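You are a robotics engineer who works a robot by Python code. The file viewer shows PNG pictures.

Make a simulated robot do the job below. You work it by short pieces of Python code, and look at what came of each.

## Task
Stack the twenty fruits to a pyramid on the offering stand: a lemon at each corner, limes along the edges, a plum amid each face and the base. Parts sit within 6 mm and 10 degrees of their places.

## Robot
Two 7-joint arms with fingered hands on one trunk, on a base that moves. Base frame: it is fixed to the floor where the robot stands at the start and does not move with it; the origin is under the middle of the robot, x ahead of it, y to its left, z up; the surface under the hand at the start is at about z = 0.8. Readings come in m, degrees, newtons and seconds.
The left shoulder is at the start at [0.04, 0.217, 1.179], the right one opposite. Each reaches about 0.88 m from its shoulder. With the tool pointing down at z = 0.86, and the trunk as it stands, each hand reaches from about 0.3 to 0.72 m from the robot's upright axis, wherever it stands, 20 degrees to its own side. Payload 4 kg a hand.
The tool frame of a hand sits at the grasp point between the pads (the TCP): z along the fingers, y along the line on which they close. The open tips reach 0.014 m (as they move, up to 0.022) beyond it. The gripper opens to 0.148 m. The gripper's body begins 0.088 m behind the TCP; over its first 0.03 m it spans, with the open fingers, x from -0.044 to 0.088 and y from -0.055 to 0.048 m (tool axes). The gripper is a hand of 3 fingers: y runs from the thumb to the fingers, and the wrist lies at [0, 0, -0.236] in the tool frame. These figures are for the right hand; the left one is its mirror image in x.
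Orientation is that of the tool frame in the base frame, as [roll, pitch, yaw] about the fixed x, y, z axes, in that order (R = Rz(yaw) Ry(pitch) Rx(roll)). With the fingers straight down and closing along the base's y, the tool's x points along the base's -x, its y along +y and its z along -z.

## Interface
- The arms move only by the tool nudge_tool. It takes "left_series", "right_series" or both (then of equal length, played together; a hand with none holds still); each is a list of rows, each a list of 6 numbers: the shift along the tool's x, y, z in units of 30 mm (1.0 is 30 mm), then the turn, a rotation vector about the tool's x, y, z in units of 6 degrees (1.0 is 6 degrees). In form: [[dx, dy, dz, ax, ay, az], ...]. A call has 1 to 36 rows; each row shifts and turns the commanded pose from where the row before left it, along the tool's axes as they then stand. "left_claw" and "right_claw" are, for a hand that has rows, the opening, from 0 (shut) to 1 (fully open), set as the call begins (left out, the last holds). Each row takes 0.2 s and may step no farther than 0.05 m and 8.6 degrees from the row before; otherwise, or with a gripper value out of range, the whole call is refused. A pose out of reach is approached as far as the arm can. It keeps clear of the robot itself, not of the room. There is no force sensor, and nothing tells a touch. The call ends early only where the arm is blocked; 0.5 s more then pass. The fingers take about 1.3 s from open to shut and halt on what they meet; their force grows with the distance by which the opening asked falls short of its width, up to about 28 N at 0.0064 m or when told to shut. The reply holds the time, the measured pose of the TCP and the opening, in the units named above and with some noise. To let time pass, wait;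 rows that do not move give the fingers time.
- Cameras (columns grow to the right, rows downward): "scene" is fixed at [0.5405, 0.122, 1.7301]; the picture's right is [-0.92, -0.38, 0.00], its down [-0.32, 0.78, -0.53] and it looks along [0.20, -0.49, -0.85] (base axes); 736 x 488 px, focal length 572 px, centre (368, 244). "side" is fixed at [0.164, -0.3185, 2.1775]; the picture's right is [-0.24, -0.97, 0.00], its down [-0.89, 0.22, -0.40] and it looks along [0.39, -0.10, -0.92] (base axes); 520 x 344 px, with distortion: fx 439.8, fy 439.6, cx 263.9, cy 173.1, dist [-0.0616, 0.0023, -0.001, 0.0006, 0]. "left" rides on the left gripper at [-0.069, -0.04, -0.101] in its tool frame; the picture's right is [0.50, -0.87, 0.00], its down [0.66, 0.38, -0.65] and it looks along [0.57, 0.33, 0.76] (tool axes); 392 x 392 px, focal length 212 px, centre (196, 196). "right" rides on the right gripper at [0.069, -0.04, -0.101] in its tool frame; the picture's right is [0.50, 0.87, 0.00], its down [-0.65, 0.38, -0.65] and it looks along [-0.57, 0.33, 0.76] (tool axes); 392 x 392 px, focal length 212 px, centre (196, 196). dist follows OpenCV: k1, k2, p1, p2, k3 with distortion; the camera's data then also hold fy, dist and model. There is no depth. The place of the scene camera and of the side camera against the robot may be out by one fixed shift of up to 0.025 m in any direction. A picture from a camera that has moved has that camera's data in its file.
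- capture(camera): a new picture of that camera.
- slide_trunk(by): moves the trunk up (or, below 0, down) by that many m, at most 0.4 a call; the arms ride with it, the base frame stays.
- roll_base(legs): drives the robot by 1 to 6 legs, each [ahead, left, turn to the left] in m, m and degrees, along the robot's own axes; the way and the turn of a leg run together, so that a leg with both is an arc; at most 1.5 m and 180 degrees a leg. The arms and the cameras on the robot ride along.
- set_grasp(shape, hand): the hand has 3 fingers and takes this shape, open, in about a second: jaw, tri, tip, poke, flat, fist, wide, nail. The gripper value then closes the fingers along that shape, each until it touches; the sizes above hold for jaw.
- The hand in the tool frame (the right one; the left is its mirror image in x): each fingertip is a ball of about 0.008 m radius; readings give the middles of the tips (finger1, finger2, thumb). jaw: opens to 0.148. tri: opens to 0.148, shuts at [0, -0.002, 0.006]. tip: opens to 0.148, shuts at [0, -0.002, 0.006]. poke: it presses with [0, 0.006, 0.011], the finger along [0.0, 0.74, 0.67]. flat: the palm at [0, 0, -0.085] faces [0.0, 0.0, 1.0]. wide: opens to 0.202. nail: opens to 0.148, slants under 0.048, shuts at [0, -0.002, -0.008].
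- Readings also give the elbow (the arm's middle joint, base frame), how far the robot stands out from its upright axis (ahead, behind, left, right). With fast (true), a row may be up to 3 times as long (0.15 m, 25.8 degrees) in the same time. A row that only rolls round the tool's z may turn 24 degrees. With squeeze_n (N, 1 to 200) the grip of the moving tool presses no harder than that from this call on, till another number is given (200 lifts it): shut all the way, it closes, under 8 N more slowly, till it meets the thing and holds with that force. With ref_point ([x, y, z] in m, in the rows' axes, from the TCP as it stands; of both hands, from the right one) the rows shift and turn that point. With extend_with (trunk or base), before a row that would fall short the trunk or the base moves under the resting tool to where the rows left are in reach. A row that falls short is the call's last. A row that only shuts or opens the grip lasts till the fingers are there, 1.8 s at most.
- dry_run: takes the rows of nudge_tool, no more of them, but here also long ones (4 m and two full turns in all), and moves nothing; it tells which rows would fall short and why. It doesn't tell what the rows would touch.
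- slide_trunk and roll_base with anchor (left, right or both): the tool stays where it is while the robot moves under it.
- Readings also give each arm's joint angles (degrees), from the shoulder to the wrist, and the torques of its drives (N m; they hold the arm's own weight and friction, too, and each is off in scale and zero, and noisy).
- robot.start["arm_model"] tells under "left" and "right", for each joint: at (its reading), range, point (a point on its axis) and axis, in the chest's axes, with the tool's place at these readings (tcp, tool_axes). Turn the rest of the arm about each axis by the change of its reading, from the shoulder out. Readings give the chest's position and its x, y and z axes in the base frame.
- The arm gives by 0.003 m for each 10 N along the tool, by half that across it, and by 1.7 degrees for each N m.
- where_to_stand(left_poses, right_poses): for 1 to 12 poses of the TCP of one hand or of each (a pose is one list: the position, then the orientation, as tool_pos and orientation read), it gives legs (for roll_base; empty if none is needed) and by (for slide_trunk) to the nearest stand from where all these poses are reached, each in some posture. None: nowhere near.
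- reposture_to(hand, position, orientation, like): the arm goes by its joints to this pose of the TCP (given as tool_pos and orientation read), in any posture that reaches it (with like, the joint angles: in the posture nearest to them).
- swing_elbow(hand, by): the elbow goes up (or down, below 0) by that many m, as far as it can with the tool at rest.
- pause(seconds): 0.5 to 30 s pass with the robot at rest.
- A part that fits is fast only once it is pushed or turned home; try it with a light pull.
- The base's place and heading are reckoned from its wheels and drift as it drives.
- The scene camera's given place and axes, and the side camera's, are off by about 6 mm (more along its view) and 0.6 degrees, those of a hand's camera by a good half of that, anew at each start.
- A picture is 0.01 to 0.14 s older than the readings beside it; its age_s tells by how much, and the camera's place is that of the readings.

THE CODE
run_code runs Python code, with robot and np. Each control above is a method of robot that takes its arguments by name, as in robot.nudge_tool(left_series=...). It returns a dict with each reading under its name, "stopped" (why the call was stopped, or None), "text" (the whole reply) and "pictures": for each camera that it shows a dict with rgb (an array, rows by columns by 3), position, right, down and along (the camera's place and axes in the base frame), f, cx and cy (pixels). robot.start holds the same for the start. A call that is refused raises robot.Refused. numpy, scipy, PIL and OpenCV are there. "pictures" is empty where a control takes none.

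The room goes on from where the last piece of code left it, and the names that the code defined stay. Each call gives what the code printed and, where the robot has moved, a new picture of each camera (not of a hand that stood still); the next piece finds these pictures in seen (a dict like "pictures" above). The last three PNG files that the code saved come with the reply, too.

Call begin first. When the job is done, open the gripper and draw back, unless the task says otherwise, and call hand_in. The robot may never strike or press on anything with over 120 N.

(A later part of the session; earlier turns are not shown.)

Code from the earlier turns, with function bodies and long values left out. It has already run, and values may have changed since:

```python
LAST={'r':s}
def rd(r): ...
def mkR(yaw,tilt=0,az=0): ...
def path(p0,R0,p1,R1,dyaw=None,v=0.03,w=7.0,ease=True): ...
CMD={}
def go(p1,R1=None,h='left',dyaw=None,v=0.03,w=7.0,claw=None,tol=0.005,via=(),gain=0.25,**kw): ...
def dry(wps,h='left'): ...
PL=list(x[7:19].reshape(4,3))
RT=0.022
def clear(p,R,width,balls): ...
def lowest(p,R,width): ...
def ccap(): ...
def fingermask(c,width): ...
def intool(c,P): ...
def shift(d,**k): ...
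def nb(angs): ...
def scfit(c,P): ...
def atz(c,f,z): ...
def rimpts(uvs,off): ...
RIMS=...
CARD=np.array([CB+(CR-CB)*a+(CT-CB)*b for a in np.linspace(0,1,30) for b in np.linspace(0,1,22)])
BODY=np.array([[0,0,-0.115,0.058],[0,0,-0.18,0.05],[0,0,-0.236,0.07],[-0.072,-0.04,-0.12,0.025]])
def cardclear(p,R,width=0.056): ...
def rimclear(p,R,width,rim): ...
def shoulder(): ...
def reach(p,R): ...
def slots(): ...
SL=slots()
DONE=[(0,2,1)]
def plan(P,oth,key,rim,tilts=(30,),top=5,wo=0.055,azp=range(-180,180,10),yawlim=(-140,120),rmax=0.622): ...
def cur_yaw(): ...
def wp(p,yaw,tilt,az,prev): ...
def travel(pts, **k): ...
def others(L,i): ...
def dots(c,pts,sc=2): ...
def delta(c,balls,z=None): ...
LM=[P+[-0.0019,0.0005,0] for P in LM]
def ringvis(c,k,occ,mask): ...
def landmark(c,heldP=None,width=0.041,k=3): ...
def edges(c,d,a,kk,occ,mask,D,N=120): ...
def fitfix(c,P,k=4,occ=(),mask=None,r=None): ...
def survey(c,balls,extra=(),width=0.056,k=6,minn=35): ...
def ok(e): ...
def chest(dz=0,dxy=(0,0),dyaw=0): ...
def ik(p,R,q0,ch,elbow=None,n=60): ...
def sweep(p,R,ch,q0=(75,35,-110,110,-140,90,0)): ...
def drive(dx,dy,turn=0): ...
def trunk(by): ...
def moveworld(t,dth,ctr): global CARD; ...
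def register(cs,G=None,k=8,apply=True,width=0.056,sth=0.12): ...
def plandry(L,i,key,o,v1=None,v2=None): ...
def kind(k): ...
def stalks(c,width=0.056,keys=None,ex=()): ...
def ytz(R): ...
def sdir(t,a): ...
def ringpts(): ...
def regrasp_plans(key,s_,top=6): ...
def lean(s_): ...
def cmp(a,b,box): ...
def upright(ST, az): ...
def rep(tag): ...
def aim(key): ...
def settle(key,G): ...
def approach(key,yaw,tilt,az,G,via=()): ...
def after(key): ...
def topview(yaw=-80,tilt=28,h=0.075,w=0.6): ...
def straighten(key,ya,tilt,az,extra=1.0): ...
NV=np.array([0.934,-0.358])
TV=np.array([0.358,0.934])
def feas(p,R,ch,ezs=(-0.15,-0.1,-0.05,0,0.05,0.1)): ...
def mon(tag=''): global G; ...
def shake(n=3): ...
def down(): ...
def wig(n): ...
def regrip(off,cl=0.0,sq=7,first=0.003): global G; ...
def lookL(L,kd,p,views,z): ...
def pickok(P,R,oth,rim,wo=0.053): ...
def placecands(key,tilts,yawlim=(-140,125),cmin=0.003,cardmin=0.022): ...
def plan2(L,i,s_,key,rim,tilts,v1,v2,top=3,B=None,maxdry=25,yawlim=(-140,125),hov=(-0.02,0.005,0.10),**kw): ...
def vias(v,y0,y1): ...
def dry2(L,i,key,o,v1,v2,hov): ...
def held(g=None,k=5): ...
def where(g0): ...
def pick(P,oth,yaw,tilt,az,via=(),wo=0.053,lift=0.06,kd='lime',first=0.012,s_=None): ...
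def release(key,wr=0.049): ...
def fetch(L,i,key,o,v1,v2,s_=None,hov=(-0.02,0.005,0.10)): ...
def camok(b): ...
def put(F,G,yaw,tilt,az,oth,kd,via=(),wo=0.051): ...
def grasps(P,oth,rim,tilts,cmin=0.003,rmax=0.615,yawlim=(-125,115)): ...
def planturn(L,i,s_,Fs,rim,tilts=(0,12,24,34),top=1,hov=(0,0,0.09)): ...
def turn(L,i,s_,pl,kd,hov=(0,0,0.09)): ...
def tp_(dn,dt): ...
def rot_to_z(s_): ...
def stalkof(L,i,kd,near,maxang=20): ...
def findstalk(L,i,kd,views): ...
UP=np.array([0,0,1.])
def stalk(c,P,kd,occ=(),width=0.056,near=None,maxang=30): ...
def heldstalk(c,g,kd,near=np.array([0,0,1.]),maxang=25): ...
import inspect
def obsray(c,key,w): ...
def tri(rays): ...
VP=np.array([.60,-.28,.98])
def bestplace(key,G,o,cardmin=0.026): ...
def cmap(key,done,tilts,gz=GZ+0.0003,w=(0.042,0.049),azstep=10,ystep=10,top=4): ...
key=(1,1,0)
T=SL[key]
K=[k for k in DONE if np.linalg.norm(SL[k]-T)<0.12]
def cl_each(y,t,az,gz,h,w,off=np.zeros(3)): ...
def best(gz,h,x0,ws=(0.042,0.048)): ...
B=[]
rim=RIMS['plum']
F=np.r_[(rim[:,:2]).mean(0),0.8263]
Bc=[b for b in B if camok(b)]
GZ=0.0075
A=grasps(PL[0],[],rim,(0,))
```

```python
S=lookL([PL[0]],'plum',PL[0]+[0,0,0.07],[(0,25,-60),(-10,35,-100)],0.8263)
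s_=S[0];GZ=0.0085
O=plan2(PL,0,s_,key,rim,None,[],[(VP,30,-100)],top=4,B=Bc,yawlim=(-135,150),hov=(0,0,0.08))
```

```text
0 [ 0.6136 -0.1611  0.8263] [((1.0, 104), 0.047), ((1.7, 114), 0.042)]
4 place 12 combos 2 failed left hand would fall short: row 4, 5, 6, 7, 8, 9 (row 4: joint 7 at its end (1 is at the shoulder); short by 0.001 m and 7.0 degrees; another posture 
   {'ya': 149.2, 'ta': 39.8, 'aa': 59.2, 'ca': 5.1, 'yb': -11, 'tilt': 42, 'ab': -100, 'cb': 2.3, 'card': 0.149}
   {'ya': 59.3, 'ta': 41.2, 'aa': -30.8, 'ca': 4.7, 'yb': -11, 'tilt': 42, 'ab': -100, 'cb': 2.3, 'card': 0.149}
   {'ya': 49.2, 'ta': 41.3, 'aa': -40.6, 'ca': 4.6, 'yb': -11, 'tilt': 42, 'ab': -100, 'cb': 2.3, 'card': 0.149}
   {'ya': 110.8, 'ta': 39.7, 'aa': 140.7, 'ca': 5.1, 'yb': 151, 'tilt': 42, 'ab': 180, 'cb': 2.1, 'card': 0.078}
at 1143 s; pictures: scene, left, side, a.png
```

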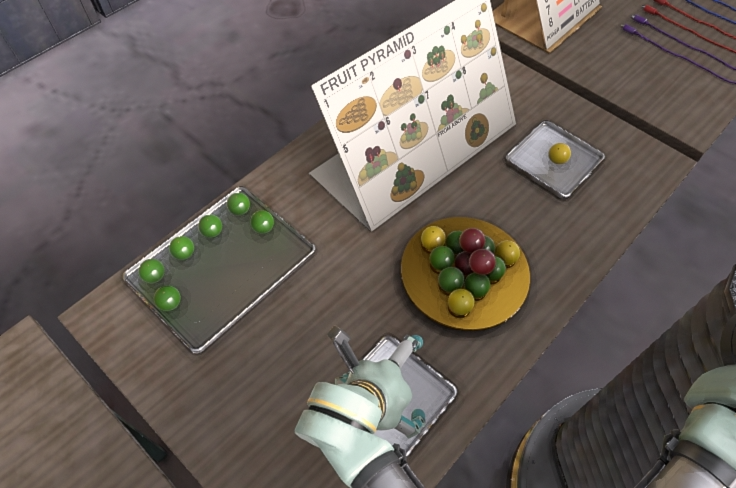

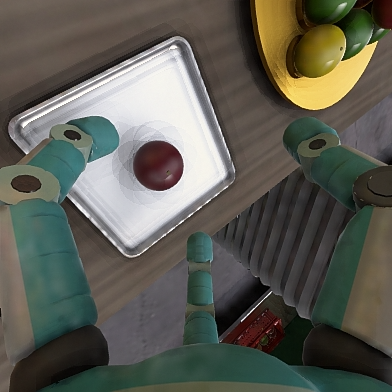

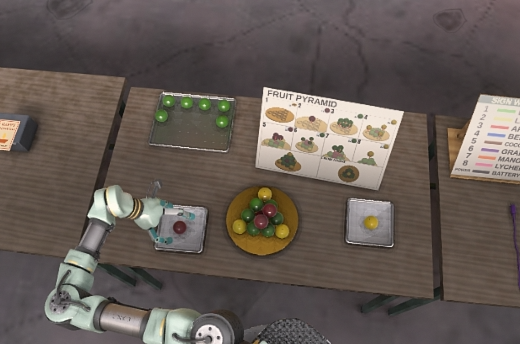

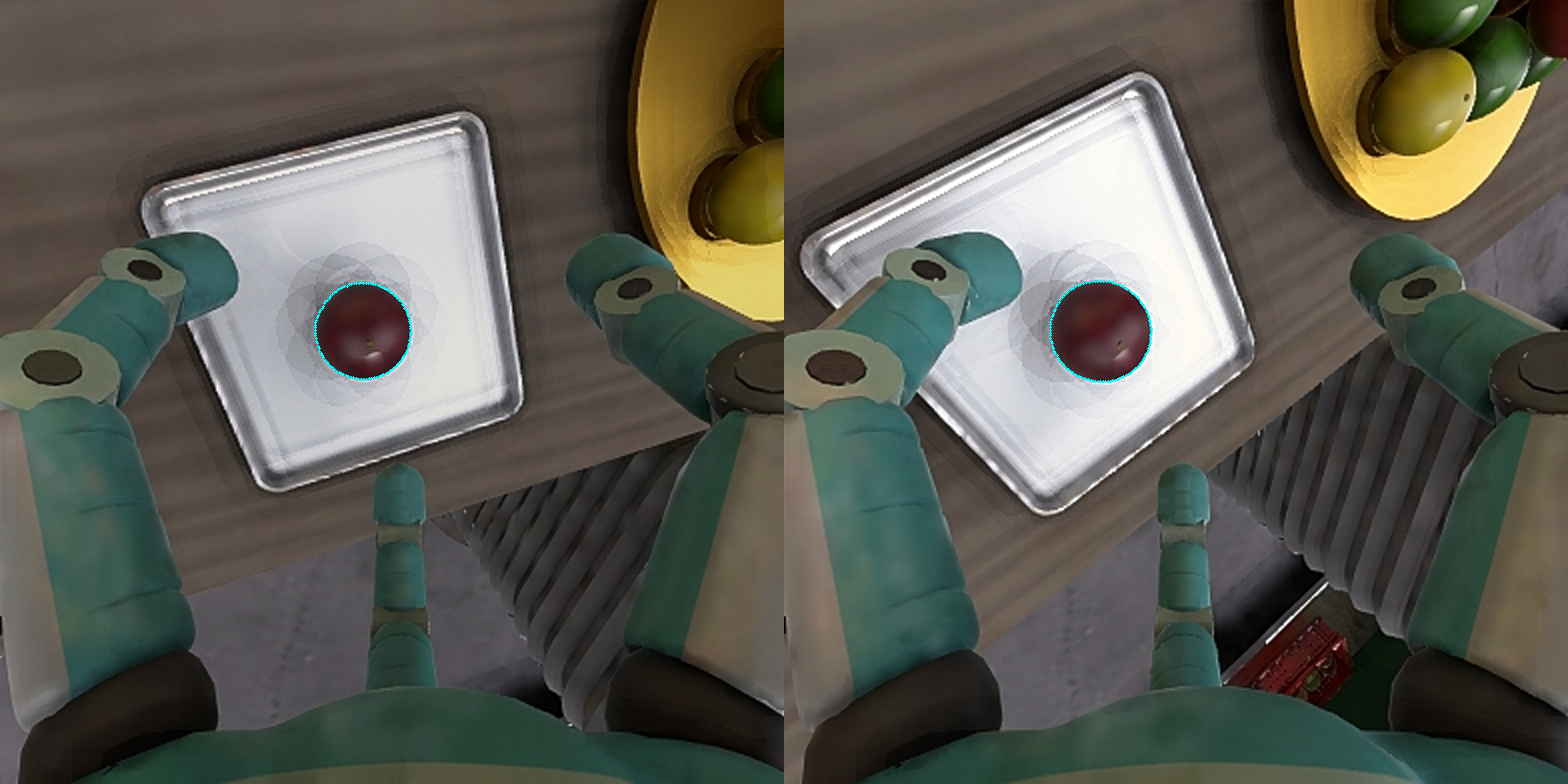

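```python
o=dict(ya=-11,ta=40.5,aa=-100,yb=-11,tilt=42,ab=-100)
print(dry2(PL,0,key,o,[],[(VP,40,-100)],(0,0,0.08)))
G=pick(PL[0],[],-11,40.5,-100,kd='plum',s_=s_);PL[0]=None
y,t,az,ln=bestplace(key,G,o);print(G,y,t,az,ln)
R=mkR(y,t,az);print({k:round(float(clear(SL[key]-R@G,R,0.045,[SL[k]]))*1000,1) for k in K})
```

```text
every row is in reach
hover [0.2 0.9 0. ] 79
before close [-0.9  0.1 -0.6] 1
held [ 0.6 -0.8  9.7] 0.0419 [136.2 137.1] stalk (3.9, -139)
[ 0.0006 -0.0009  0.0096] -8.0 44.0 -100.0 1.2
{(0, 2, 1): 14.0, (0, 1, 1): 37.5, (0, 1, 0): 2.5, (0, 3, 1): 5.3, (0, 2, 0): 3.3, (0, 3, 2): 33.5, (0, 2, 2): 48.3, (0, 3, 3): 73.7, (0, 3, 0): 11.1, (0, 0, 0): 33.4, (1, 2, 1): 2.4, (1, 1, 1): 5.4}
at 1153 s; pictures: scene, left, side, a.png
```

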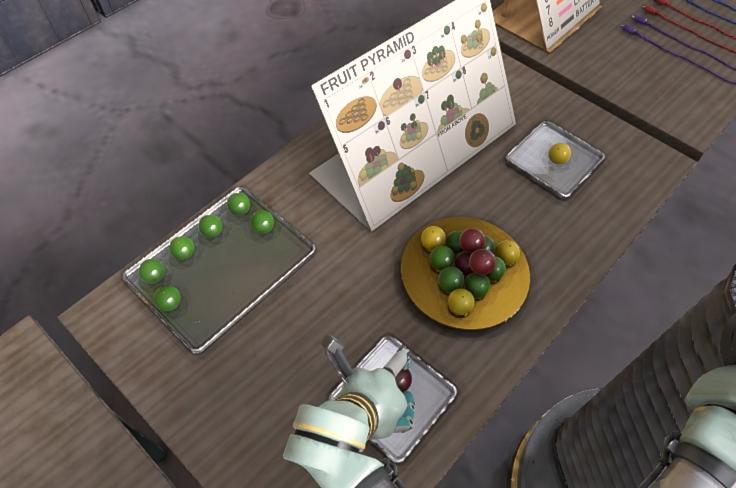

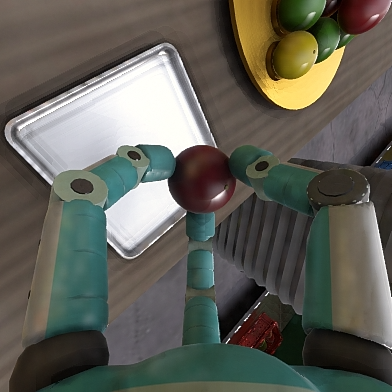

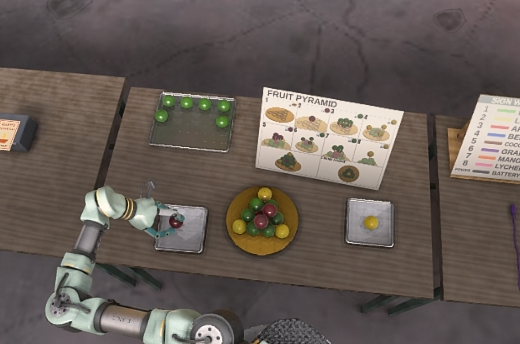

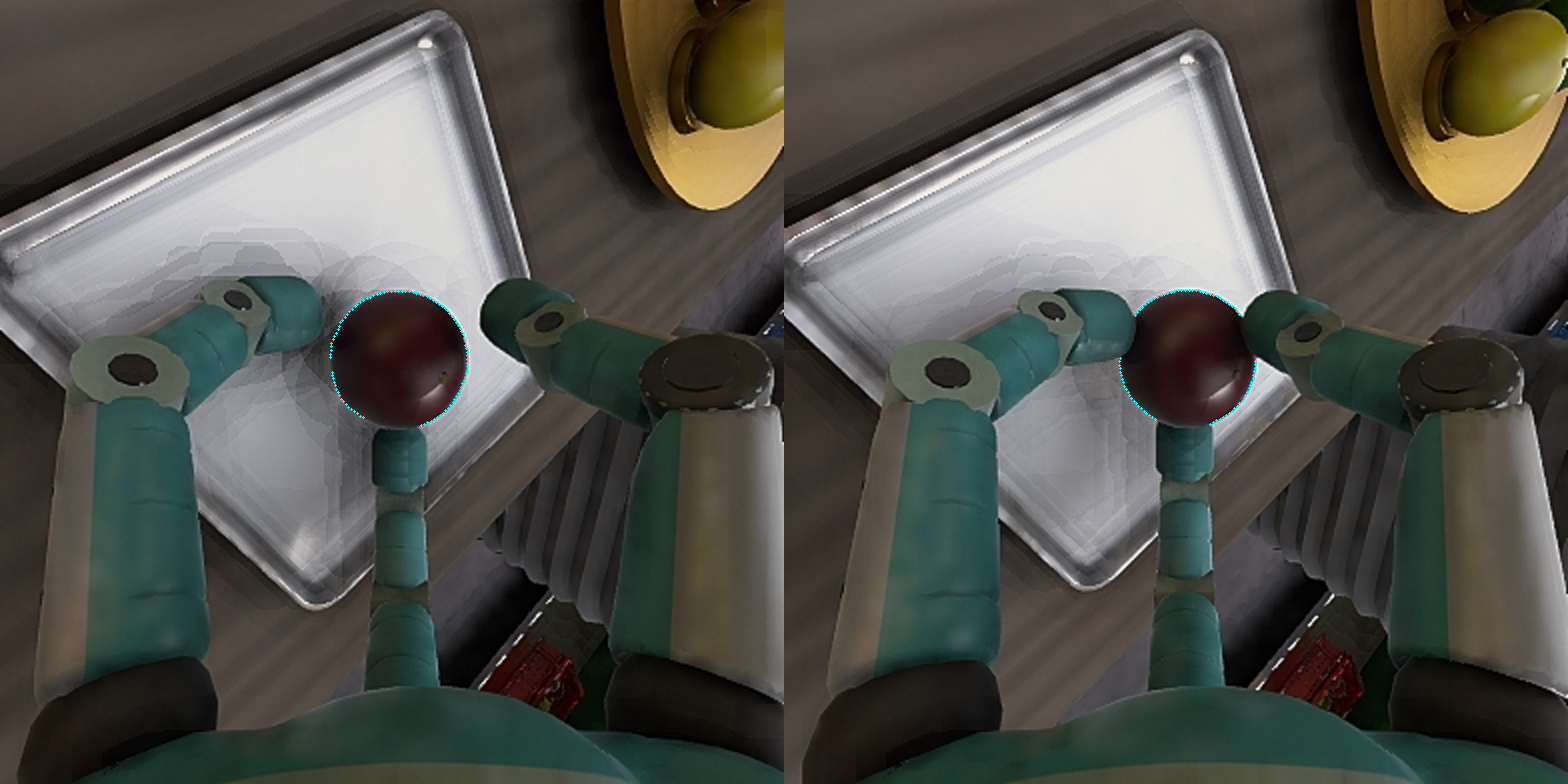

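```python
rd(robot.pause(seconds=3));c,f,g=held(G);print(np.round(g*1000,1),LAST['r']['left_gripper_width'])
if g[2]<0.0108:
    e=approach(key,-9,43,-100,(G+g)/2,via=[(VP-[0,0,0.01],-9,42,-100)]);print(ok(e))
```

```text
[ 0.6 -0.9  9.6] 0.0419
clearance 2.7 card 0.149
high [ 0.5 -0.9  9.6] [135.5 137.5] lm [ 0.4 -0.6  0.4] 7
near [-0.   0.7  1.5] lm [ 0.1 -1.3 -0.1] 7
 at [1.3 0.2 1.9] lm [-0.  -0.   0.2] 7 g [ 0.1 -0.8  9. ] stalk (1.5, 175)
 at [-0.6  0.3  0.7] lm [0.7 0.1 0.4] 7 g [ 0.1 -0.9  9. ] stalk (1.7, 171)
 at [-0.7  0.4  0.7] lm [0.7 0.1 0.4] 7 g [ 0.1 -0.9  8.9] stalk (1.6, 172)
 at [0.4 0.2 1. ] lm [ 0.2  0.7 -0.7] 7 g [ 0.  -1.2  8.5] stalk (1.2, 145)
 at [0.6 0.1 1. ] lm [ 0.1  0.8 -0.5] 7 g [-0.  -1.2  8.5] stalk (1.2, 142)
 at [ 0.6 -0.2  0.9] lm [ 0.1  0.7 -0.6] 7 g [ 0.  -1.4  8.3] stalk (1.3, 158)
True
at 1167 s; pictures: scene, left, side, a.png
```

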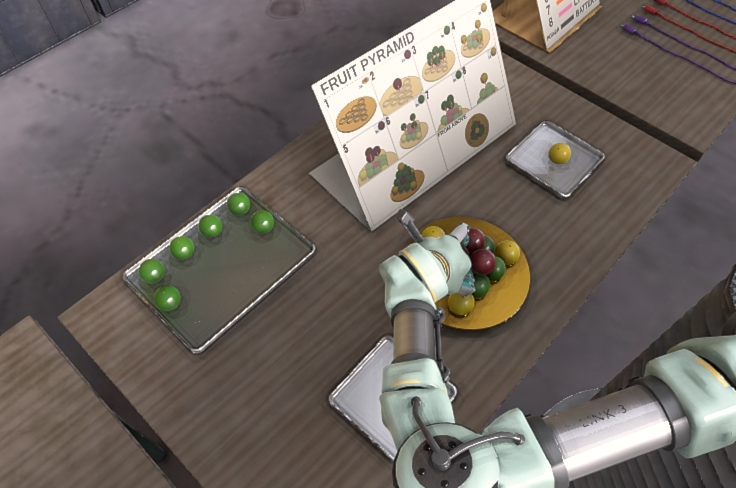

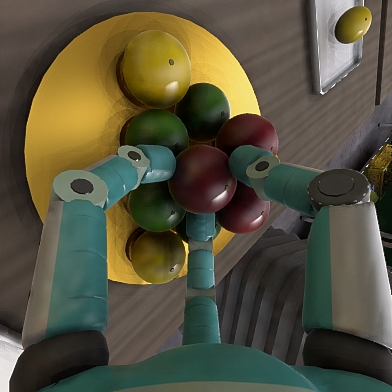

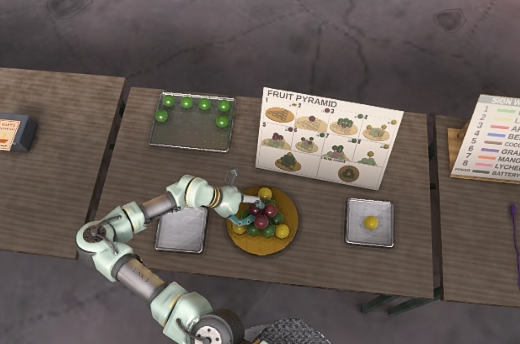

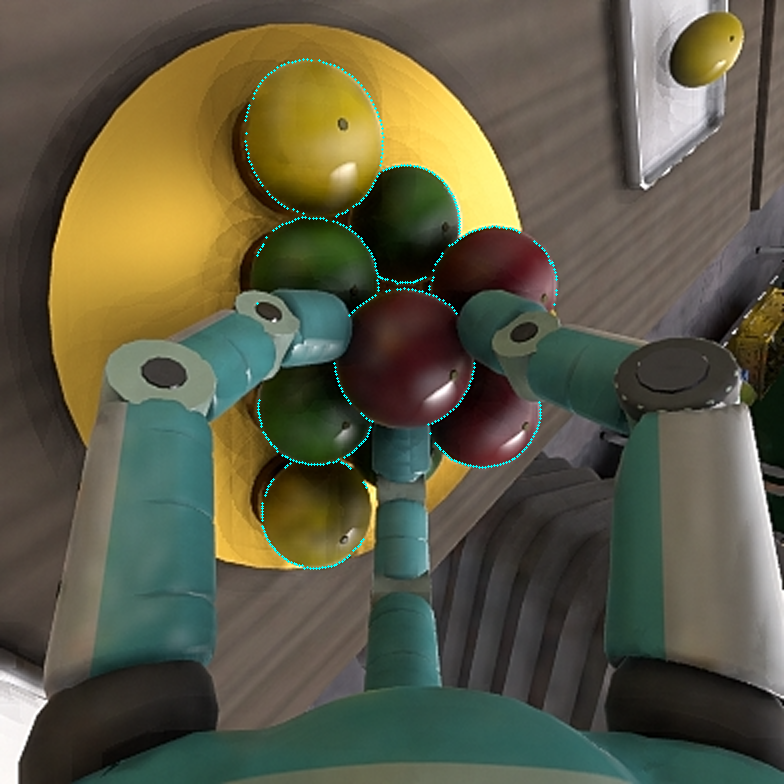

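```python
shift(np.array([0,0,0.0007]));release(key,wr=0.048);GZ=0.0075
```

```text
released 0.0479 [-0.4 -0.9  0. ] [ 0.1 -0.7  0.7]
after {(0, 1, 0): [0.4, 0.3], (0, 3, 0): [-0.2, -0.3], (0, 0, 0): [-0.1, 0.2], (1, 2, 1): [-0.3, 0.4], (1, 1, 1): [0.5, 0.4], (1, 1, 0): [0.0, -0.1]}
at 1172 s; pictures: scene, left, side, a.png
```

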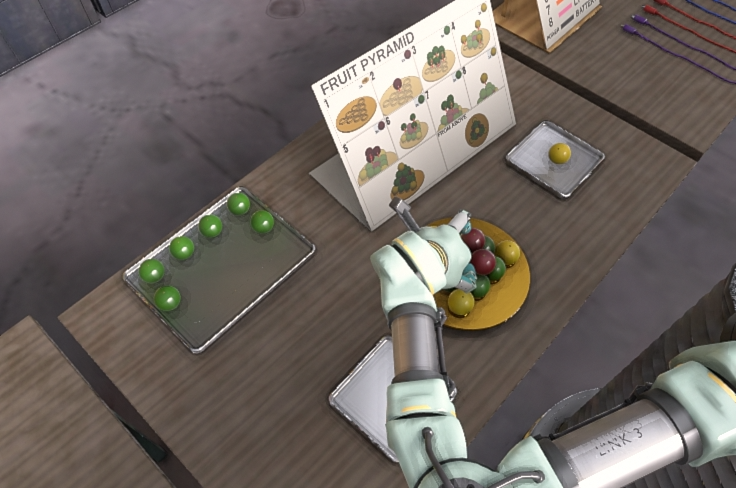

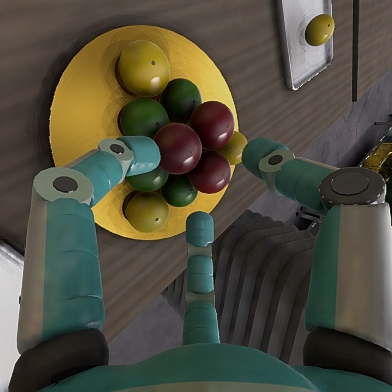

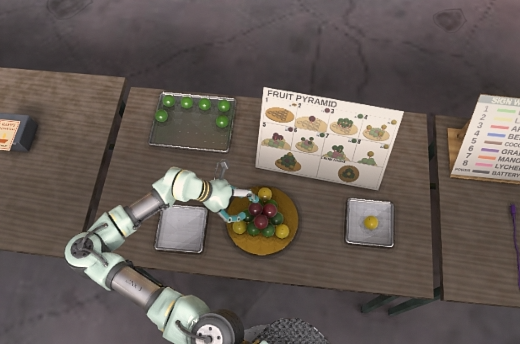

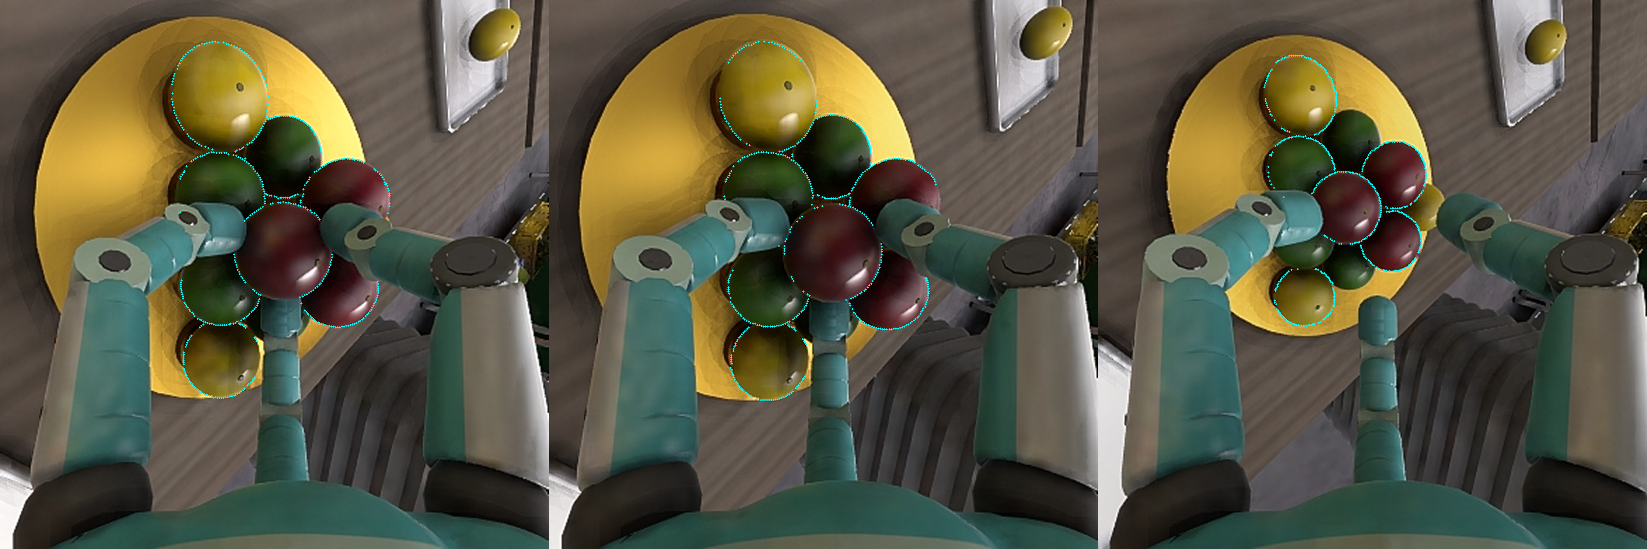

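```python
c=topview(h=0.085,w=0.8)
```

```text
pos {(0, 1, 1): [0.0, 0.0], (0, 1, 0): [-0.2, 1.1], (0, 3, 1): [-0.4, 0.1], (0, 2, 0): [-0.1, 0.6], (0, 3, 2): [-0.2, -0.2], (0, 2, 2): [0.1, -0.5], (0, 3, 3): [0.5, 0.1], (0, 3, 0): [-0.5, -0.2], (0, 0, 0): [0.1, 0.2], (1, 2, 1): [-0.2, 0.0], (1, 1, 1): [0.5, -0.1], (1, 1, 0): [0.2, -0.2]} lm [-0.7  0.2 -0.2]
stalks {(0, 3, 2): (2.6, -155, 0.012), (0, 2, 2): (3.0, 139, 0.012), (0, 3, 3): (1.7, -119, 0.108), (0, 3, 0): (2.2, 112, 0.093), (0, 0, 0): (6.3, 33, 0.079), (1, 2, 1): (2.5, 19, 0.047), (1, 1, 1): (3.4, 144, 0.047), (1, 1, 0): (1.0, 54, 0.046)}
at 1176 s; pictures: scene, left, side, b.png
```

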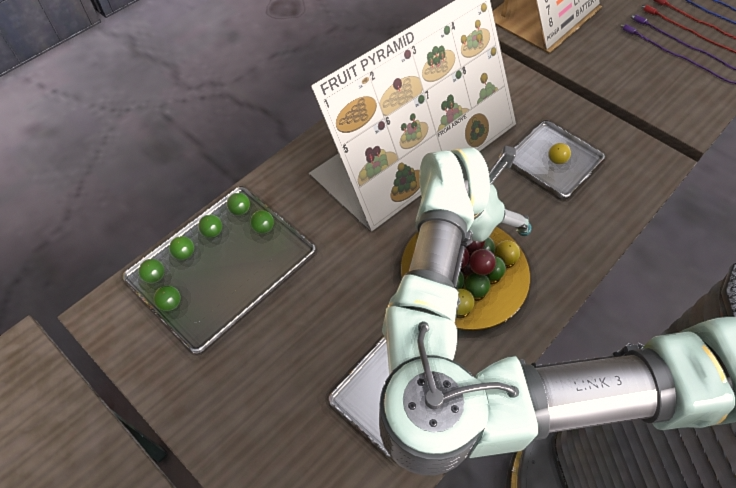

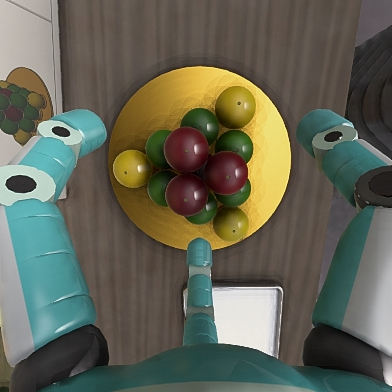

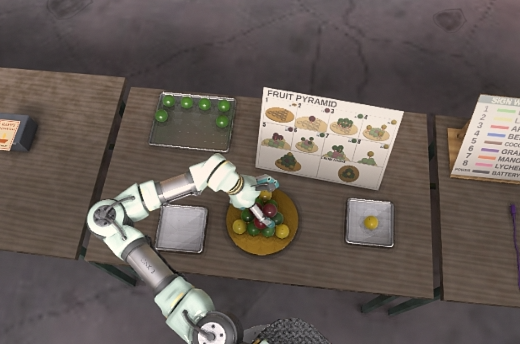

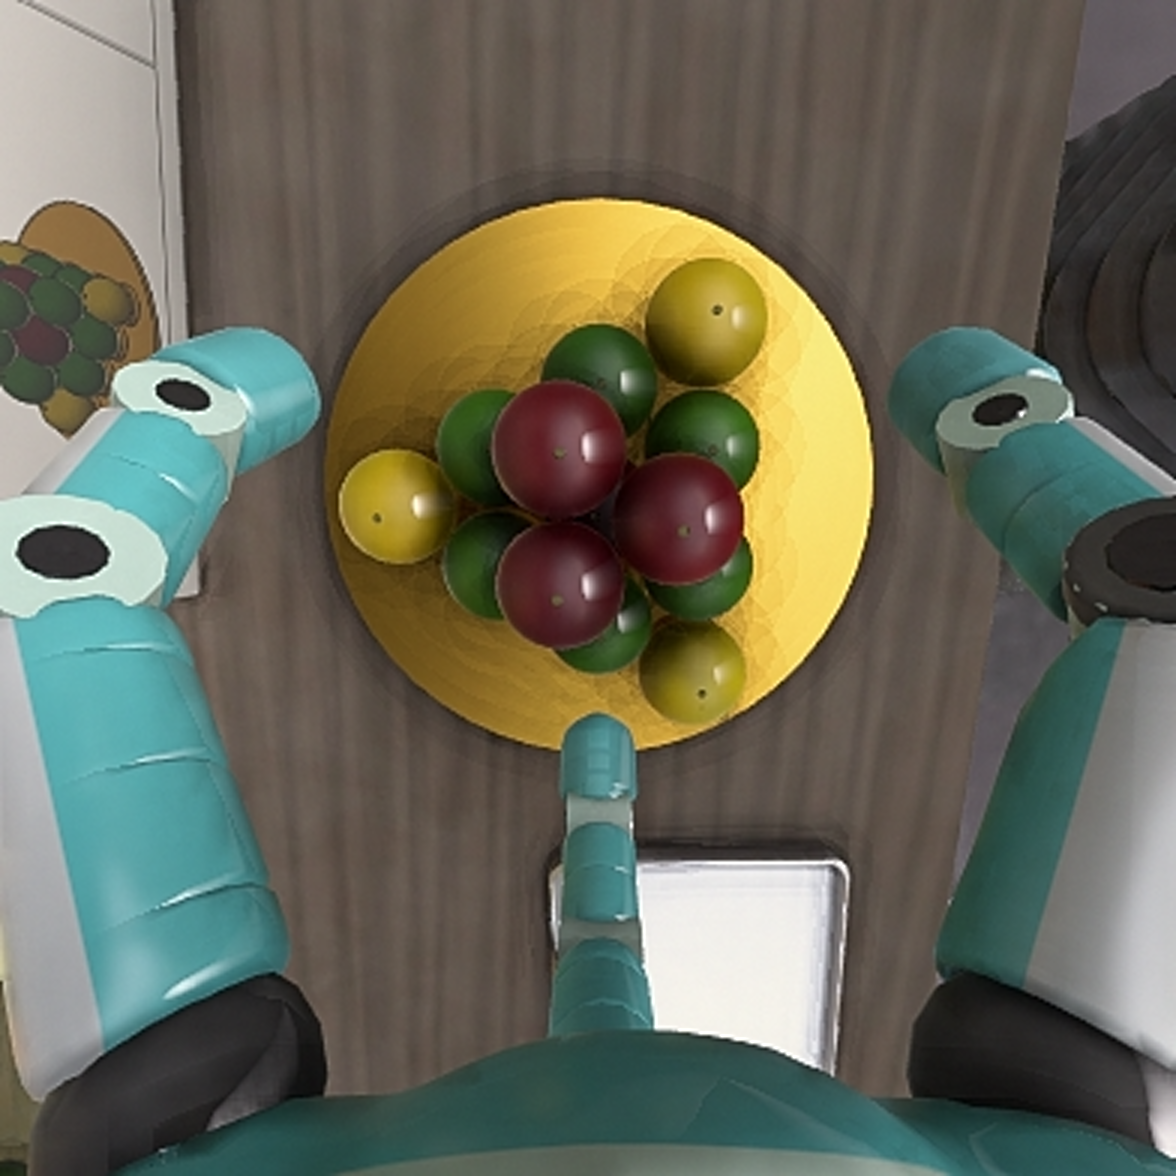

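```python
b0=np.array(LAST['r']['robot x, y, heading'][:2]);print(b0,b0@NV[:2],b0@TV[:2])
for key in [(1,0,0),(1,2,0),(1,2,2)]:
    cmap(key,DONE,[35,39,43],top=6)
g=np.array([0,0,GZ])
def mx(l):
    l=[x for x in l if x is not None];return max(l) if l else None
for n_ in (0.205,):
  for t_ in (-0.29,-0.23,-0.17,-0.11,-0.05):
    b=n_*np.array(NV[:2])+t_*np.array(TV[:2])
    for dz in (0,0.1):
        ch=chest(dz,b-b0);sh=shoulder()+np.r_[b-b0,dz];row=[]
        for key,az in [((1,0,0),160),((1,2,0),-80),((1,2,2),40)]:
            R=mkR(az+90 if az<100 else -110,39,az);p=SL[key]-R@g;row.append((round(float(np.linalg.norm(p-0.236*R[:,2]-sh)),2),mx(feas(p,R,ch))))
        R=mkR(70,39,-20);row2=[round(float(np.linalg.norm(P-R@g-0.236*R[:,2]-sh)),3) for P in LM if P is not None]
        print(t_,dz,np.round(b,3),row,row2)
```

```text
[ 0.0357 -0.3247] 0.1495864 -0.2904892
(1, 0, 0) 35 [(2.3, 10, 160, 0.58), (2.3, -110, 160, 0.58), (2.3, 130, 160, 0.58), (1.3, 130, 170, 0.58), (1.3, -110, 170, 0.58), (1.3, 10, 170, 0.58)]
(1, 0, 0) 39 [(3.9, 10, 160, 0.6), (3.9, -110, 160, 0.6), (3.9, 130, 160, 0.6), (2.8, 130, 170, 0.6), (2.8, -110, 170, 0.6), (2.8, 10, 170, 0.6)]
(1, 0, 0) 43 [(5.6, 10, 160, 0.61), (5.6, -110, 160, 0.61), (5.6, 130, 160, 0.61), (3.9, 120, 150, 0.62), (3.9, 0, 150, 0.62), (3.9, -120, 150, 0.62)]
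(1, 2, 0) 35 [(2.3, 130, -80, 0.32), (2.3, 10, -80, 0.32), (2.3, -110, -80, 0.32), (1.3, -110, -70, 0.3), (1.3, 10, -70, 0.3), (1.3, 130, -70, 0.3)]
(1, 2, 0) 39 [(3.9, 130, -80, 0.32), (3.9, 10, -80, 0.32), (3.9, -110, -80, 0.32), (2.8, -110, -70, 0.3), (2.8, 10, -70, 0.3), (2.8, 130, -70, 0.3)]
(1, 2, 0) 43 [(5.6, 130, -80, 0.33), (5.6, 10, -80, 0.33), (5.6, -110, -80, 0.33), (3.9, -120, -90, 0.35), (3.9, 120, -90, 0.35), (3.9, 0, -90, 0.35)]
(1, 2, 2) 35 [(2.3, -110, 40, 0.37), (2.3, 130, 40, 0.37), (2.3, 10, 40, 0.37), (1.3, 10, 50, 0.4), (1.3, 130, 50, 0.4), (1.3, -110, 50, 0.4)]
(1, 2, 2) 39 [(3.9, -110, 40, 0.38), (3.9, 130, 40, 0.38), (3.9, 10, 40, 0.38), (2.8, 10, 50, 0.4), (2.8, 130, 50, 0.4), (2.8, -110, 50, 0.4)]
(1, 2, 2) 43 [(5.6, -110, 40, 0.39), (5.6, 130, 40, 0.39), (5.6, 10, 40, 0.39), (3.9, 0, 30, 0.36), (3.9, -120, 30, 0.36), (3.9, 120, 30, 0.36)]
-0.29 0 [ 0.088 -0.344] [(0.55, 34), (0.28, 1), (0.34, 15)] [0.688, 0.658, 0.635, 0.617, 0.642, 0.556]
-0.29 0.1 [ 0.088 -0.344] [(0.57, 46), (0.33, 11), (0.38, 14)] [0.719, 0.691, 0.668, 0.651, 0.675, 0.594]
-0.23 0 [ 0.109 -0.288] [(0.55, 38), (0.26, -2), (0.38, 18)] [0.66, 0.636, 0.618, 0.607, 0.611, 0.545]
-0.23 0.1 [ 0.109 -0.288] [(0.58, 49), (0.31, 8), (0.42, 20)] [0.692, 0.669, 0.652, 0.642, 0.646, 0.583]
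-0.17 0 [ 0.131 -0.232] [(0.57, 40), (0.25, -4), (0.43, 20)] [0.637, 0.618, 0.607, 0.602, 0.585, 0.54]
-0.17 0.1 [ 0.131 -0.232] [(0.6, 50), (0.31, -7), (0.47, 23)] [0.67, 0.653, 0.642, 0.637, 0.621, 0.579]
-0.11 0 [ 0.152 -0.176] [(0.59, 41), (0.25, -3), (0.48, 23)] [0.619, 0.606, 0.601, 0.604, 0.564, 0.542]
-0.11 0.1 [ 0.152 -0.176] [(0.62, 44), (0.31, -16), (0.51, 23)] [0.653, 0.641, 0.636, 0.639, 0.601, 0.58]
-0.05 0 [ 0.174 -0.12 ] [(0.61, 40), (0.27, -8), (0.53, 26)] [0.607, 0.6, 0.601, 0.611, 0.548, 0.55]
-0.05 0.1 [ 0.174 -0.12 ] [(0.64, 25), (0.33, -20), (0.56, 20)] [0.641, 0.635, 0.637, 0.645, 0.587, 0.588]
at 1176 s; pictures: none, as the robot has not moved
```

```python
print(CARD.shape,CARD.min(0),CARD.max(0)); print(CARD[[0,-1]] if CARD.ndim==2 else '')
VIA=np.array([.72,-.28,.985]);key=(1,2,0)
def Bfor(key,az,tilts=(41,)):
    out=[];nbs=[SL[k] for k in DONE]
    for t in tilts:
        for y in (-110,10,130):
            R=mkR(y,t,az);p=SL[key]-R@[0,0,GZ+0.0005];b=[min(clear(p,R,w,nbs) for w in (0.042,0.049)),y,t,az,cardclear(p,R)];out.append(b);print(np.round(b,4),camok(b))
    return out
B=Bfor(key,-80)
O=plan2(LM,7,UP,key,RIMS['lime'],None,[(VIA,25,-30)],[(VIA,30,-60)],top=4,B=[b for b in B if camok(b)],yawlim=(-135,150))
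```

```text
(660, 3) [ 0.5866 -0.8841  0.8076] [ 0.9012 -0.4479  1.0768]
[[ 0.7699 -0.4479  0.8076]
 [ 0.718  -0.8841  1.0768]]
[   0.0049 -110.       41.      -80.        0.1982] True
[  0.0049  10.      41.     -80.       0.1982] True
[  0.0049 130.      41.     -80.       0.1982] False
2 place 0 combos 0 failed
at 1176 s; pictures: none, as the robot has not moved
```

```python
rim=RIMS['lime'];print(rim[:,2].max(),[(round(float((rim[:,:2]@np.array(V[:2])).min()),3),round(float((rim[:,:2]@np.array(V[:2])).max()),3)) for V in (NV,TV)])
for i,P in enumerate(LM):
    if P is None: continue
    print(i,'n,t',round(P[:2]@NV[:2],3),round(P[:2]@TV[:2],3))
    for df in (90,-30):
        row=[]
        for az in range(-70,41,10):
            R=mkR(az+df,39.5,az);p=P-R@[0,0,GZ];row.append((az,round(float(clear(p,R,0.053,others(LM,i)))*1000),round(float(rimclear(p,R,0.053,rim))*1000)))
        print('  ',df,row)
        break
    print('   reach here',[round(float(reach(P-mkR(az+90,39.5,az)@[0,0,GZ],mkR(az+90,39.5,az))),3) for az in (-40,-20,0)])
```

```text
0.814 [(0.913, 1.133), (-0.038, 0.244)]
0 n,t 1.092 0.203
   90 [(-70, -18, -3), (-60, -9, -5), (-50, 1, -5), (-40, 11, -5), (-30, 13, -4), (-20, 6, -2), (-10, -4, 1), (0, -14, 6), (10, -21, 11), (20, -22, 16), (30, -20, 12), (40, -11, 7)]
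   reach here [0.767, 0.734, 0.72]
1 n,t 1.093 0.137
   90 [(-70, -20, 12), (-60, -22, 18), (-50, -17, 24), (-40, -9, 27), (-30, -1, 26), (-20, 2, 26), (-10, -1, 26), (0, -9, 27), (10, -17, 24), (20, -22, 18), (30, -20, 12), (40, -12, 7)]
   reach here [0.736, 0.706, 0.697]
2 n,t 1.094 0.071
   90 [(-70, -20, 12), (-60, -22, 18), (-50, -18, 24), (-40, -10, 27), (-30, -2, 26), (-20, -4, 26), (-10, -4, 26), (0, -6, 27), (10, -14, 24), (20, -20, 18), (30, -18, 12), (40, -10, 7)]
   reach here [0.71, 0.685, 0.68]
3 n,t 1.096 0.001
   90 [(-70, -22, 12), (-60, -21, 8), (-50, -15, 3), (-40, -6, -2), (-30, 1, -6), (-20, 9, -8), (-10, 11, -9), (0, 0, -9), (10, -10, -9), (20, -19, -9), (30, -23, -9), (40, -19, -7)]
   reach here [0.689, 0.668, 0.669]
4 n,t 1.028 0.216
   90 [(-70, 23, -7), (-60, 20, -5), (-50, 17, -4), (-40, 16, -5), (-30, 16, -6), (-20, 17, -8), (-10, 18, -9), (0, 21, -7), (10, 24, -2), (20, 28, 3), (30, 23, 9), (40, 17, 15)]
   reach here [0.721, 0.686, 0.669]
7 n,t 1.031 -0.003
   90 [(-70, 25, 13), (-60, 24, 7), (-50, 20, 2), (-40, 18, -3), (-30, 16, -7), (-20, 15, -9), (-10, 16, -9), (0, 17, -8), (10, 19, -8), (20, 22, -9), (30, 26, -9), (40, 25, -8)]
   reach here [0.628, 0.606, 0.607]
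at 1176 s; pictures: none, as the robot has not moved
```

```python
travel([(np.array([0.56,-0.41,1.02]),-20,10,-80)],claw=0.38)
b=np.array([0.152,-0.176]);d=b-np.array(LAST['r']['robot x, y, heading'][:2])
p,R=CMD['left'];print('card along the way',[round(float(cardclear(p+np.r_[d*s,0],R)),3) for s in (0,0.25,0.5,0.75,1)])
drive(*d);print(LAST['r']['stopped'],LAST['r']['right_tool_pos'] if 'right_tool_pos' in LAST['r'] else list(LAST['r'].keys()))
```

```text
card along the way [0.243, 0.235, 0.232, 0.239, 0.248]
base [0.1526, -0.1748, -57.2] hand [ 0.6783 -0.2597  1.0204]
None [0.0467, -0.6895, 1.0696]
at 1182 s; pictures: scene, right, left, side
```

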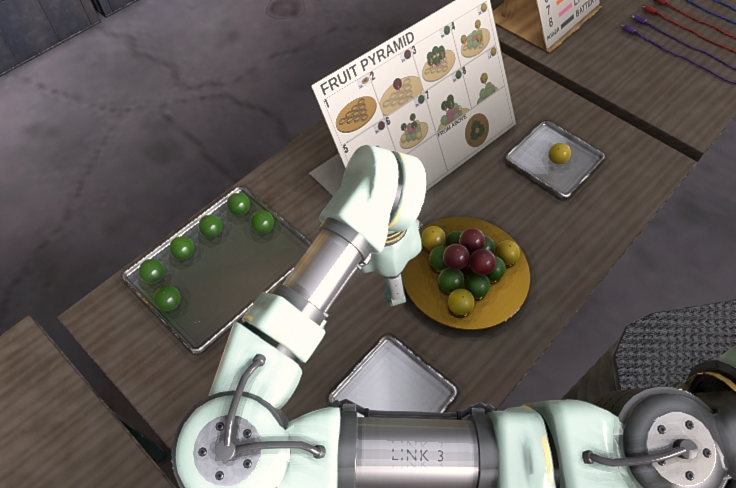

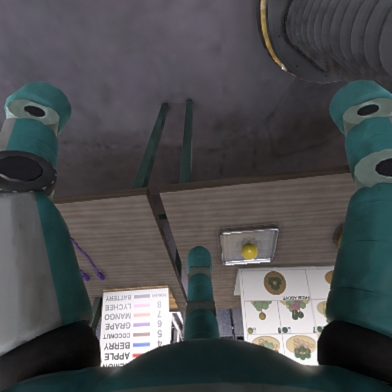

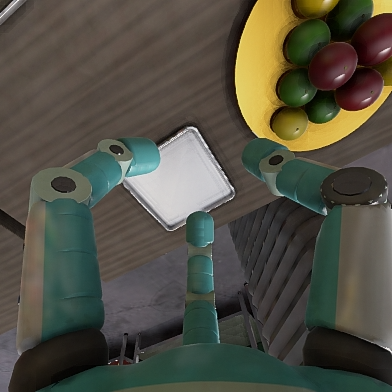

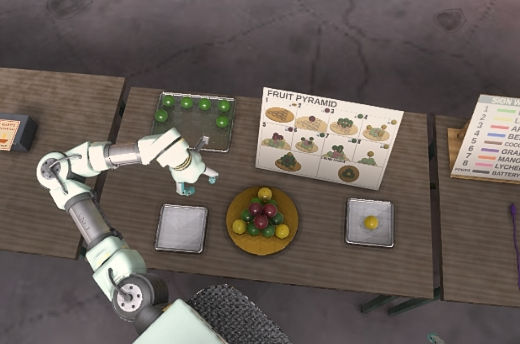

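```python
def reg2(G=None,h=0.07,views=((-80,20,-110),(0,0,0))):
    top=max(SL[k][2] for k in DONE);cs=[]
    for y,t,az in views:
        p=SL[(0,2,1)].copy();p[2]=top+h+(0.02 if G is not None else 0)
        travel([(p,y,t,az)],**({} if G is not None else dict(claw=0.6)));rd(robot.pause(seconds=0.5));cs.append(ccap())
    return register(cs,G,width=0.088)
x=reg2(h=0.08)
```

```text
register 15 [1.4 2.7] 0.01 res mm [0.5 1.3 0.6 0.4 1.5 0.9 0.5 0.7 1.7 1.5 0.4 0.5 0.9 1.3 1.1]
at 1190 s; pictures: scene, left, side, b.png
```

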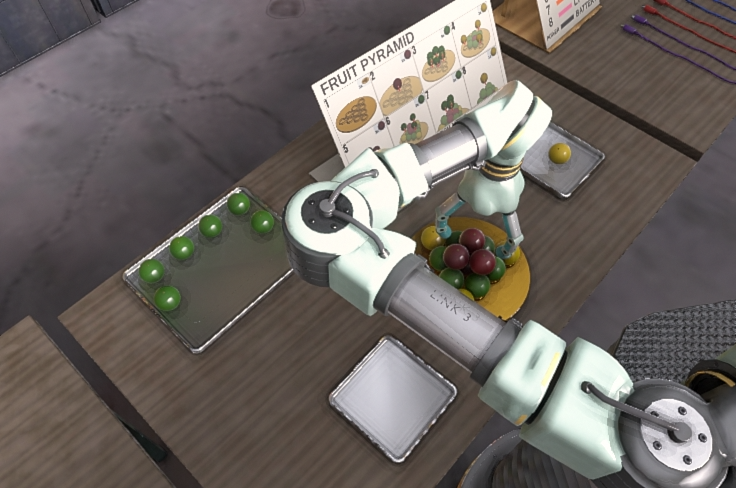

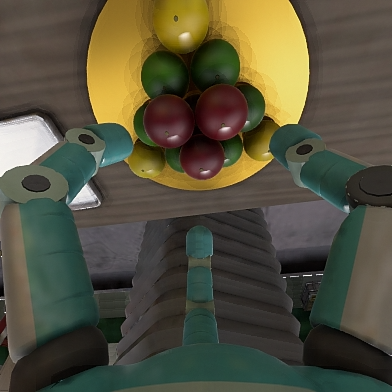

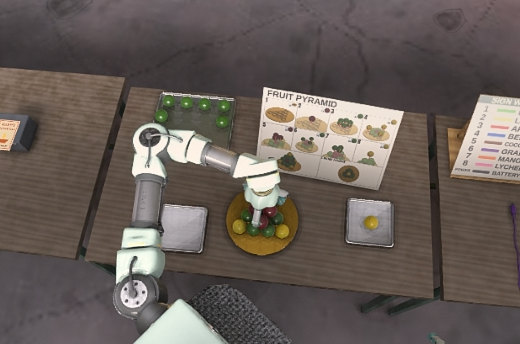

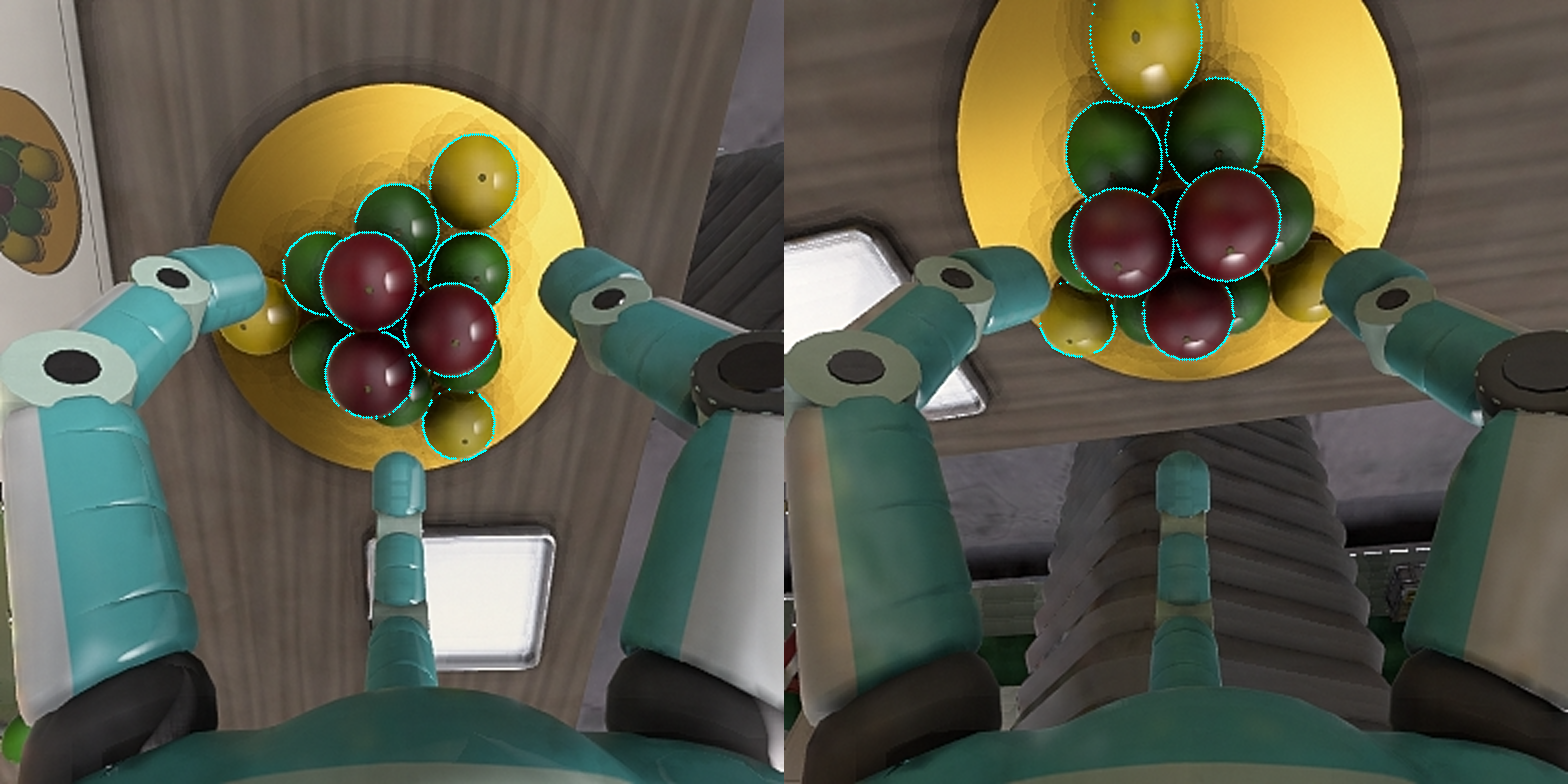

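```python
print(BODY)
for key,az in (((1,0,0),160),((1,2,2),40)):
    B=Bfor(key,az)
    for i in (7,4):
        print(key,i);O=plan2(LM,i,UP,key,RIMS['lime'],None,[(VIA,20,-30)],[(VIA,10,-30)],top=3,B=[b for b in B if camok(b)],yawlim=(-135,150))
```

```text
[[ 0.     0.    -0.115  0.058]
 [ 0.     0.    -0.18   0.05 ]
 [ 0.     0.    -0.236  0.07 ]
 [-0.072 -0.04  -0.12   0.025]]
[   0.0049 -110.       41.      160.        0.0291] True
[  0.0049  10.      41.     160.       0.0195] False
[  0.0049 130.      41.     160.       0.0291] True
(1, 0, 0) 7
2 place 6 combos 0 failed 
   {'ya': 10.0, 'ta': 39.5, 'aa': -80.0, 'ca': 4.4, 'yb': -110, 'tilt': 41, 'ab': 160, 'cb': 4.9, 'card': 0.029}
   {'ya': 20.0, 'ta': 39.5, 'aa': -70.0, 'ca': 4.4, 'yb': -110, 'tilt': 41, 'ab': 160, 'cb': 4.9, 'card': 0.029}
   {'ya': 30.0, 'ta': 39.5, 'aa': -60.0, 'ca': 4.4, 'yb': -110, 'tilt': 41, 'ab': 160, 'cb': 4.9, 'card': 0.029}
(1, 0, 0) 4
2 place 6 combos 0 failed 
   {'ya': -0.0, 'ta': 39.5, 'aa': 30.0, 'ca': 4.4, 'yb': 130, 'tilt': 41, 'ab': 160, 'cb': 4.9, 'card': 0.029}
   {'ya': -10.0, 'ta': 39.5, 'aa': 20.0, 'ca': 4.4, 'yb': 130, 'tilt': 41, 'ab': 160, 'cb': 4.9, 'card': 0.029}
   {'ya': 10.0, 'ta': 39.5, 'aa': 40.0, 'ca': 4.4, 'yb': 130, 'tilt': 41, 'ab': 160, 'cb': 4.9, 'card': 0.029}
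[   0.0049 -110.       41.       40.        0.1831] False
[ 0.0049 10.     41.     40.      0.1831] True
[  0.0049 130.      41.      40.       0.1831] True
(1, 2, 2) 7
2 place 6 combos 1 failed left hand would fall short: row 6, 7, 8 (row 6: joint 7 at its end (1 is at the shoulder); short by 0.008 m and 2.0 degrees; another posture of the ar
   {'ya': -90.0, 'ta': 39.5, 'aa': -60.0, 'ca': 4.4, 'yb': 10, 'tilt': 41, 'ab': 40, 'cb': 4.9, 'card': 0.183}
   {'ya': -100.0, 'ta': 39.5, 'aa': -70.0, 'ca': 4.4, 'yb': 10, 'tilt': 41, 'ab': 40, 'cb': 4.9, 'card': 0.183}
   {'ya': 10.0, 'ta': 39.5, 'aa': -80.0, 'ca': 4.4, 'yb': 130, 'tilt': 41, 'ab': 40, 'cb': 4.9, 'card': 0.183}
(1, 2, 2) 4
2 place 6 combos 0 failed 
   {'ya': -0.0, 'ta': 39.5, 'aa': 30.0, 'ca': 4.4, 'yb': 10, 'tilt': 41, 'ab': 40, 'cb': 4.9, 'card': 0.183}
   {'ya': 10.0, 'ta': 39.5, 'aa': 40.0, 'ca': 4.4, 'yb': 10, 'tilt': 41, 'ab': 40, 'cb': 4.9, 'card': 0.183}
   {'ya': -10.0, 'ta': 39.5, 'aa': 20.0, 'ca': 4.4, 'yb': 10, 'tilt': 41, 'ab': 40, 'cb': 4.9, 'card': 0.183}
at 1190 s; pictures: scene, side
```

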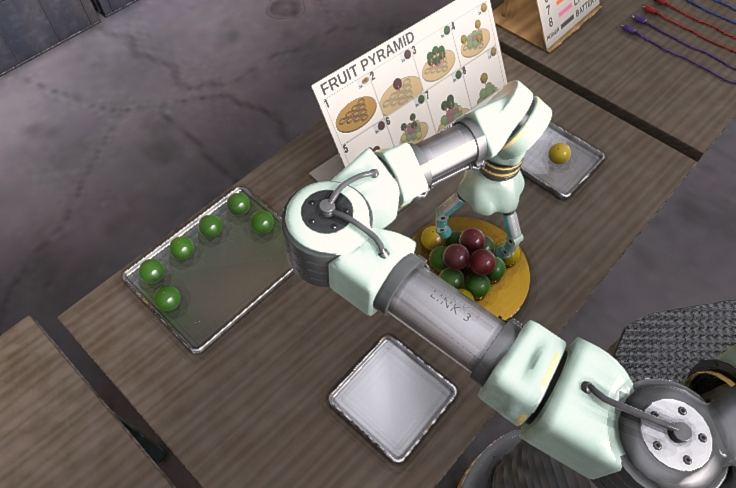

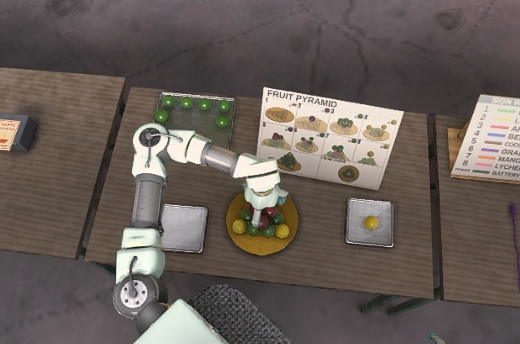

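```python
def pathclear(W,width=0.056):
    p,R=CMD['left'];cc=cf=1;Bl=[SL[k] for k in DONE]
    for w_ in W:
        ps=path(p,R,np.array(w_[0],float),w_[1],w_[2],v=0.015,w=6,ease=False)
        for p,R in ps:
            cc=min(cc,cardclear(p,R,width));cf=min(cf,clear(p,R,width,Bl),(np.linalg.norm(np.array(Bl)-(p+R@[0,0,0.008]),axis=1)-2*RT).min()+0.002)
    return cc,cf
def travel(pts,**k):
    W=[];y=cur_yaw()
    for p,yaw,tilt,az in pts: W.append(wp(p,yaw,tilt,az,y));y=yaw
    t=dry(W)
    if not t.startswith('every row'): raise RuntimeError(t)
    cc,cf=pathclear(W,max(LAST['r']['left_gripper_width'],k.get('claw',0)*0.148))
    if cc<0.018 or cf<0.006: raise RuntimeError('path tight card %.3f fruit %.3f'%(cc,cf))
    return go(W[-1][0],W[-1][1],dyaw=W[-1][2],via=W[:-1],**k)
key=(1,0,0);CMIN=0.0025
o={'ya': 20.0, 'ta': 39.5, 'aa': -70.0, 'yb': -110, 'tilt': 41, 'ab': 160}
travel([(VIA,10,20,-30),(LM[7]+[-0.02,0.02,0.10],20,39.5,-70)],claw=0.38)
rd(robot.pause(seconds=0.4));s_=stalkof(LM,7,'lime',UP)
```

```text
Traceback (most recent call last):
  File "code124", line 19, in <module>
    rd(robot.pause(seconds=0.4));s_=stalkof(LM,7,'lime',UP)
       ~~~~~~~~~~~^^^^^^^^^^^^^
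Refused: 0.4 is not a number from 0.5 to 30
at 1195 s; pictures: scene, left, side
```

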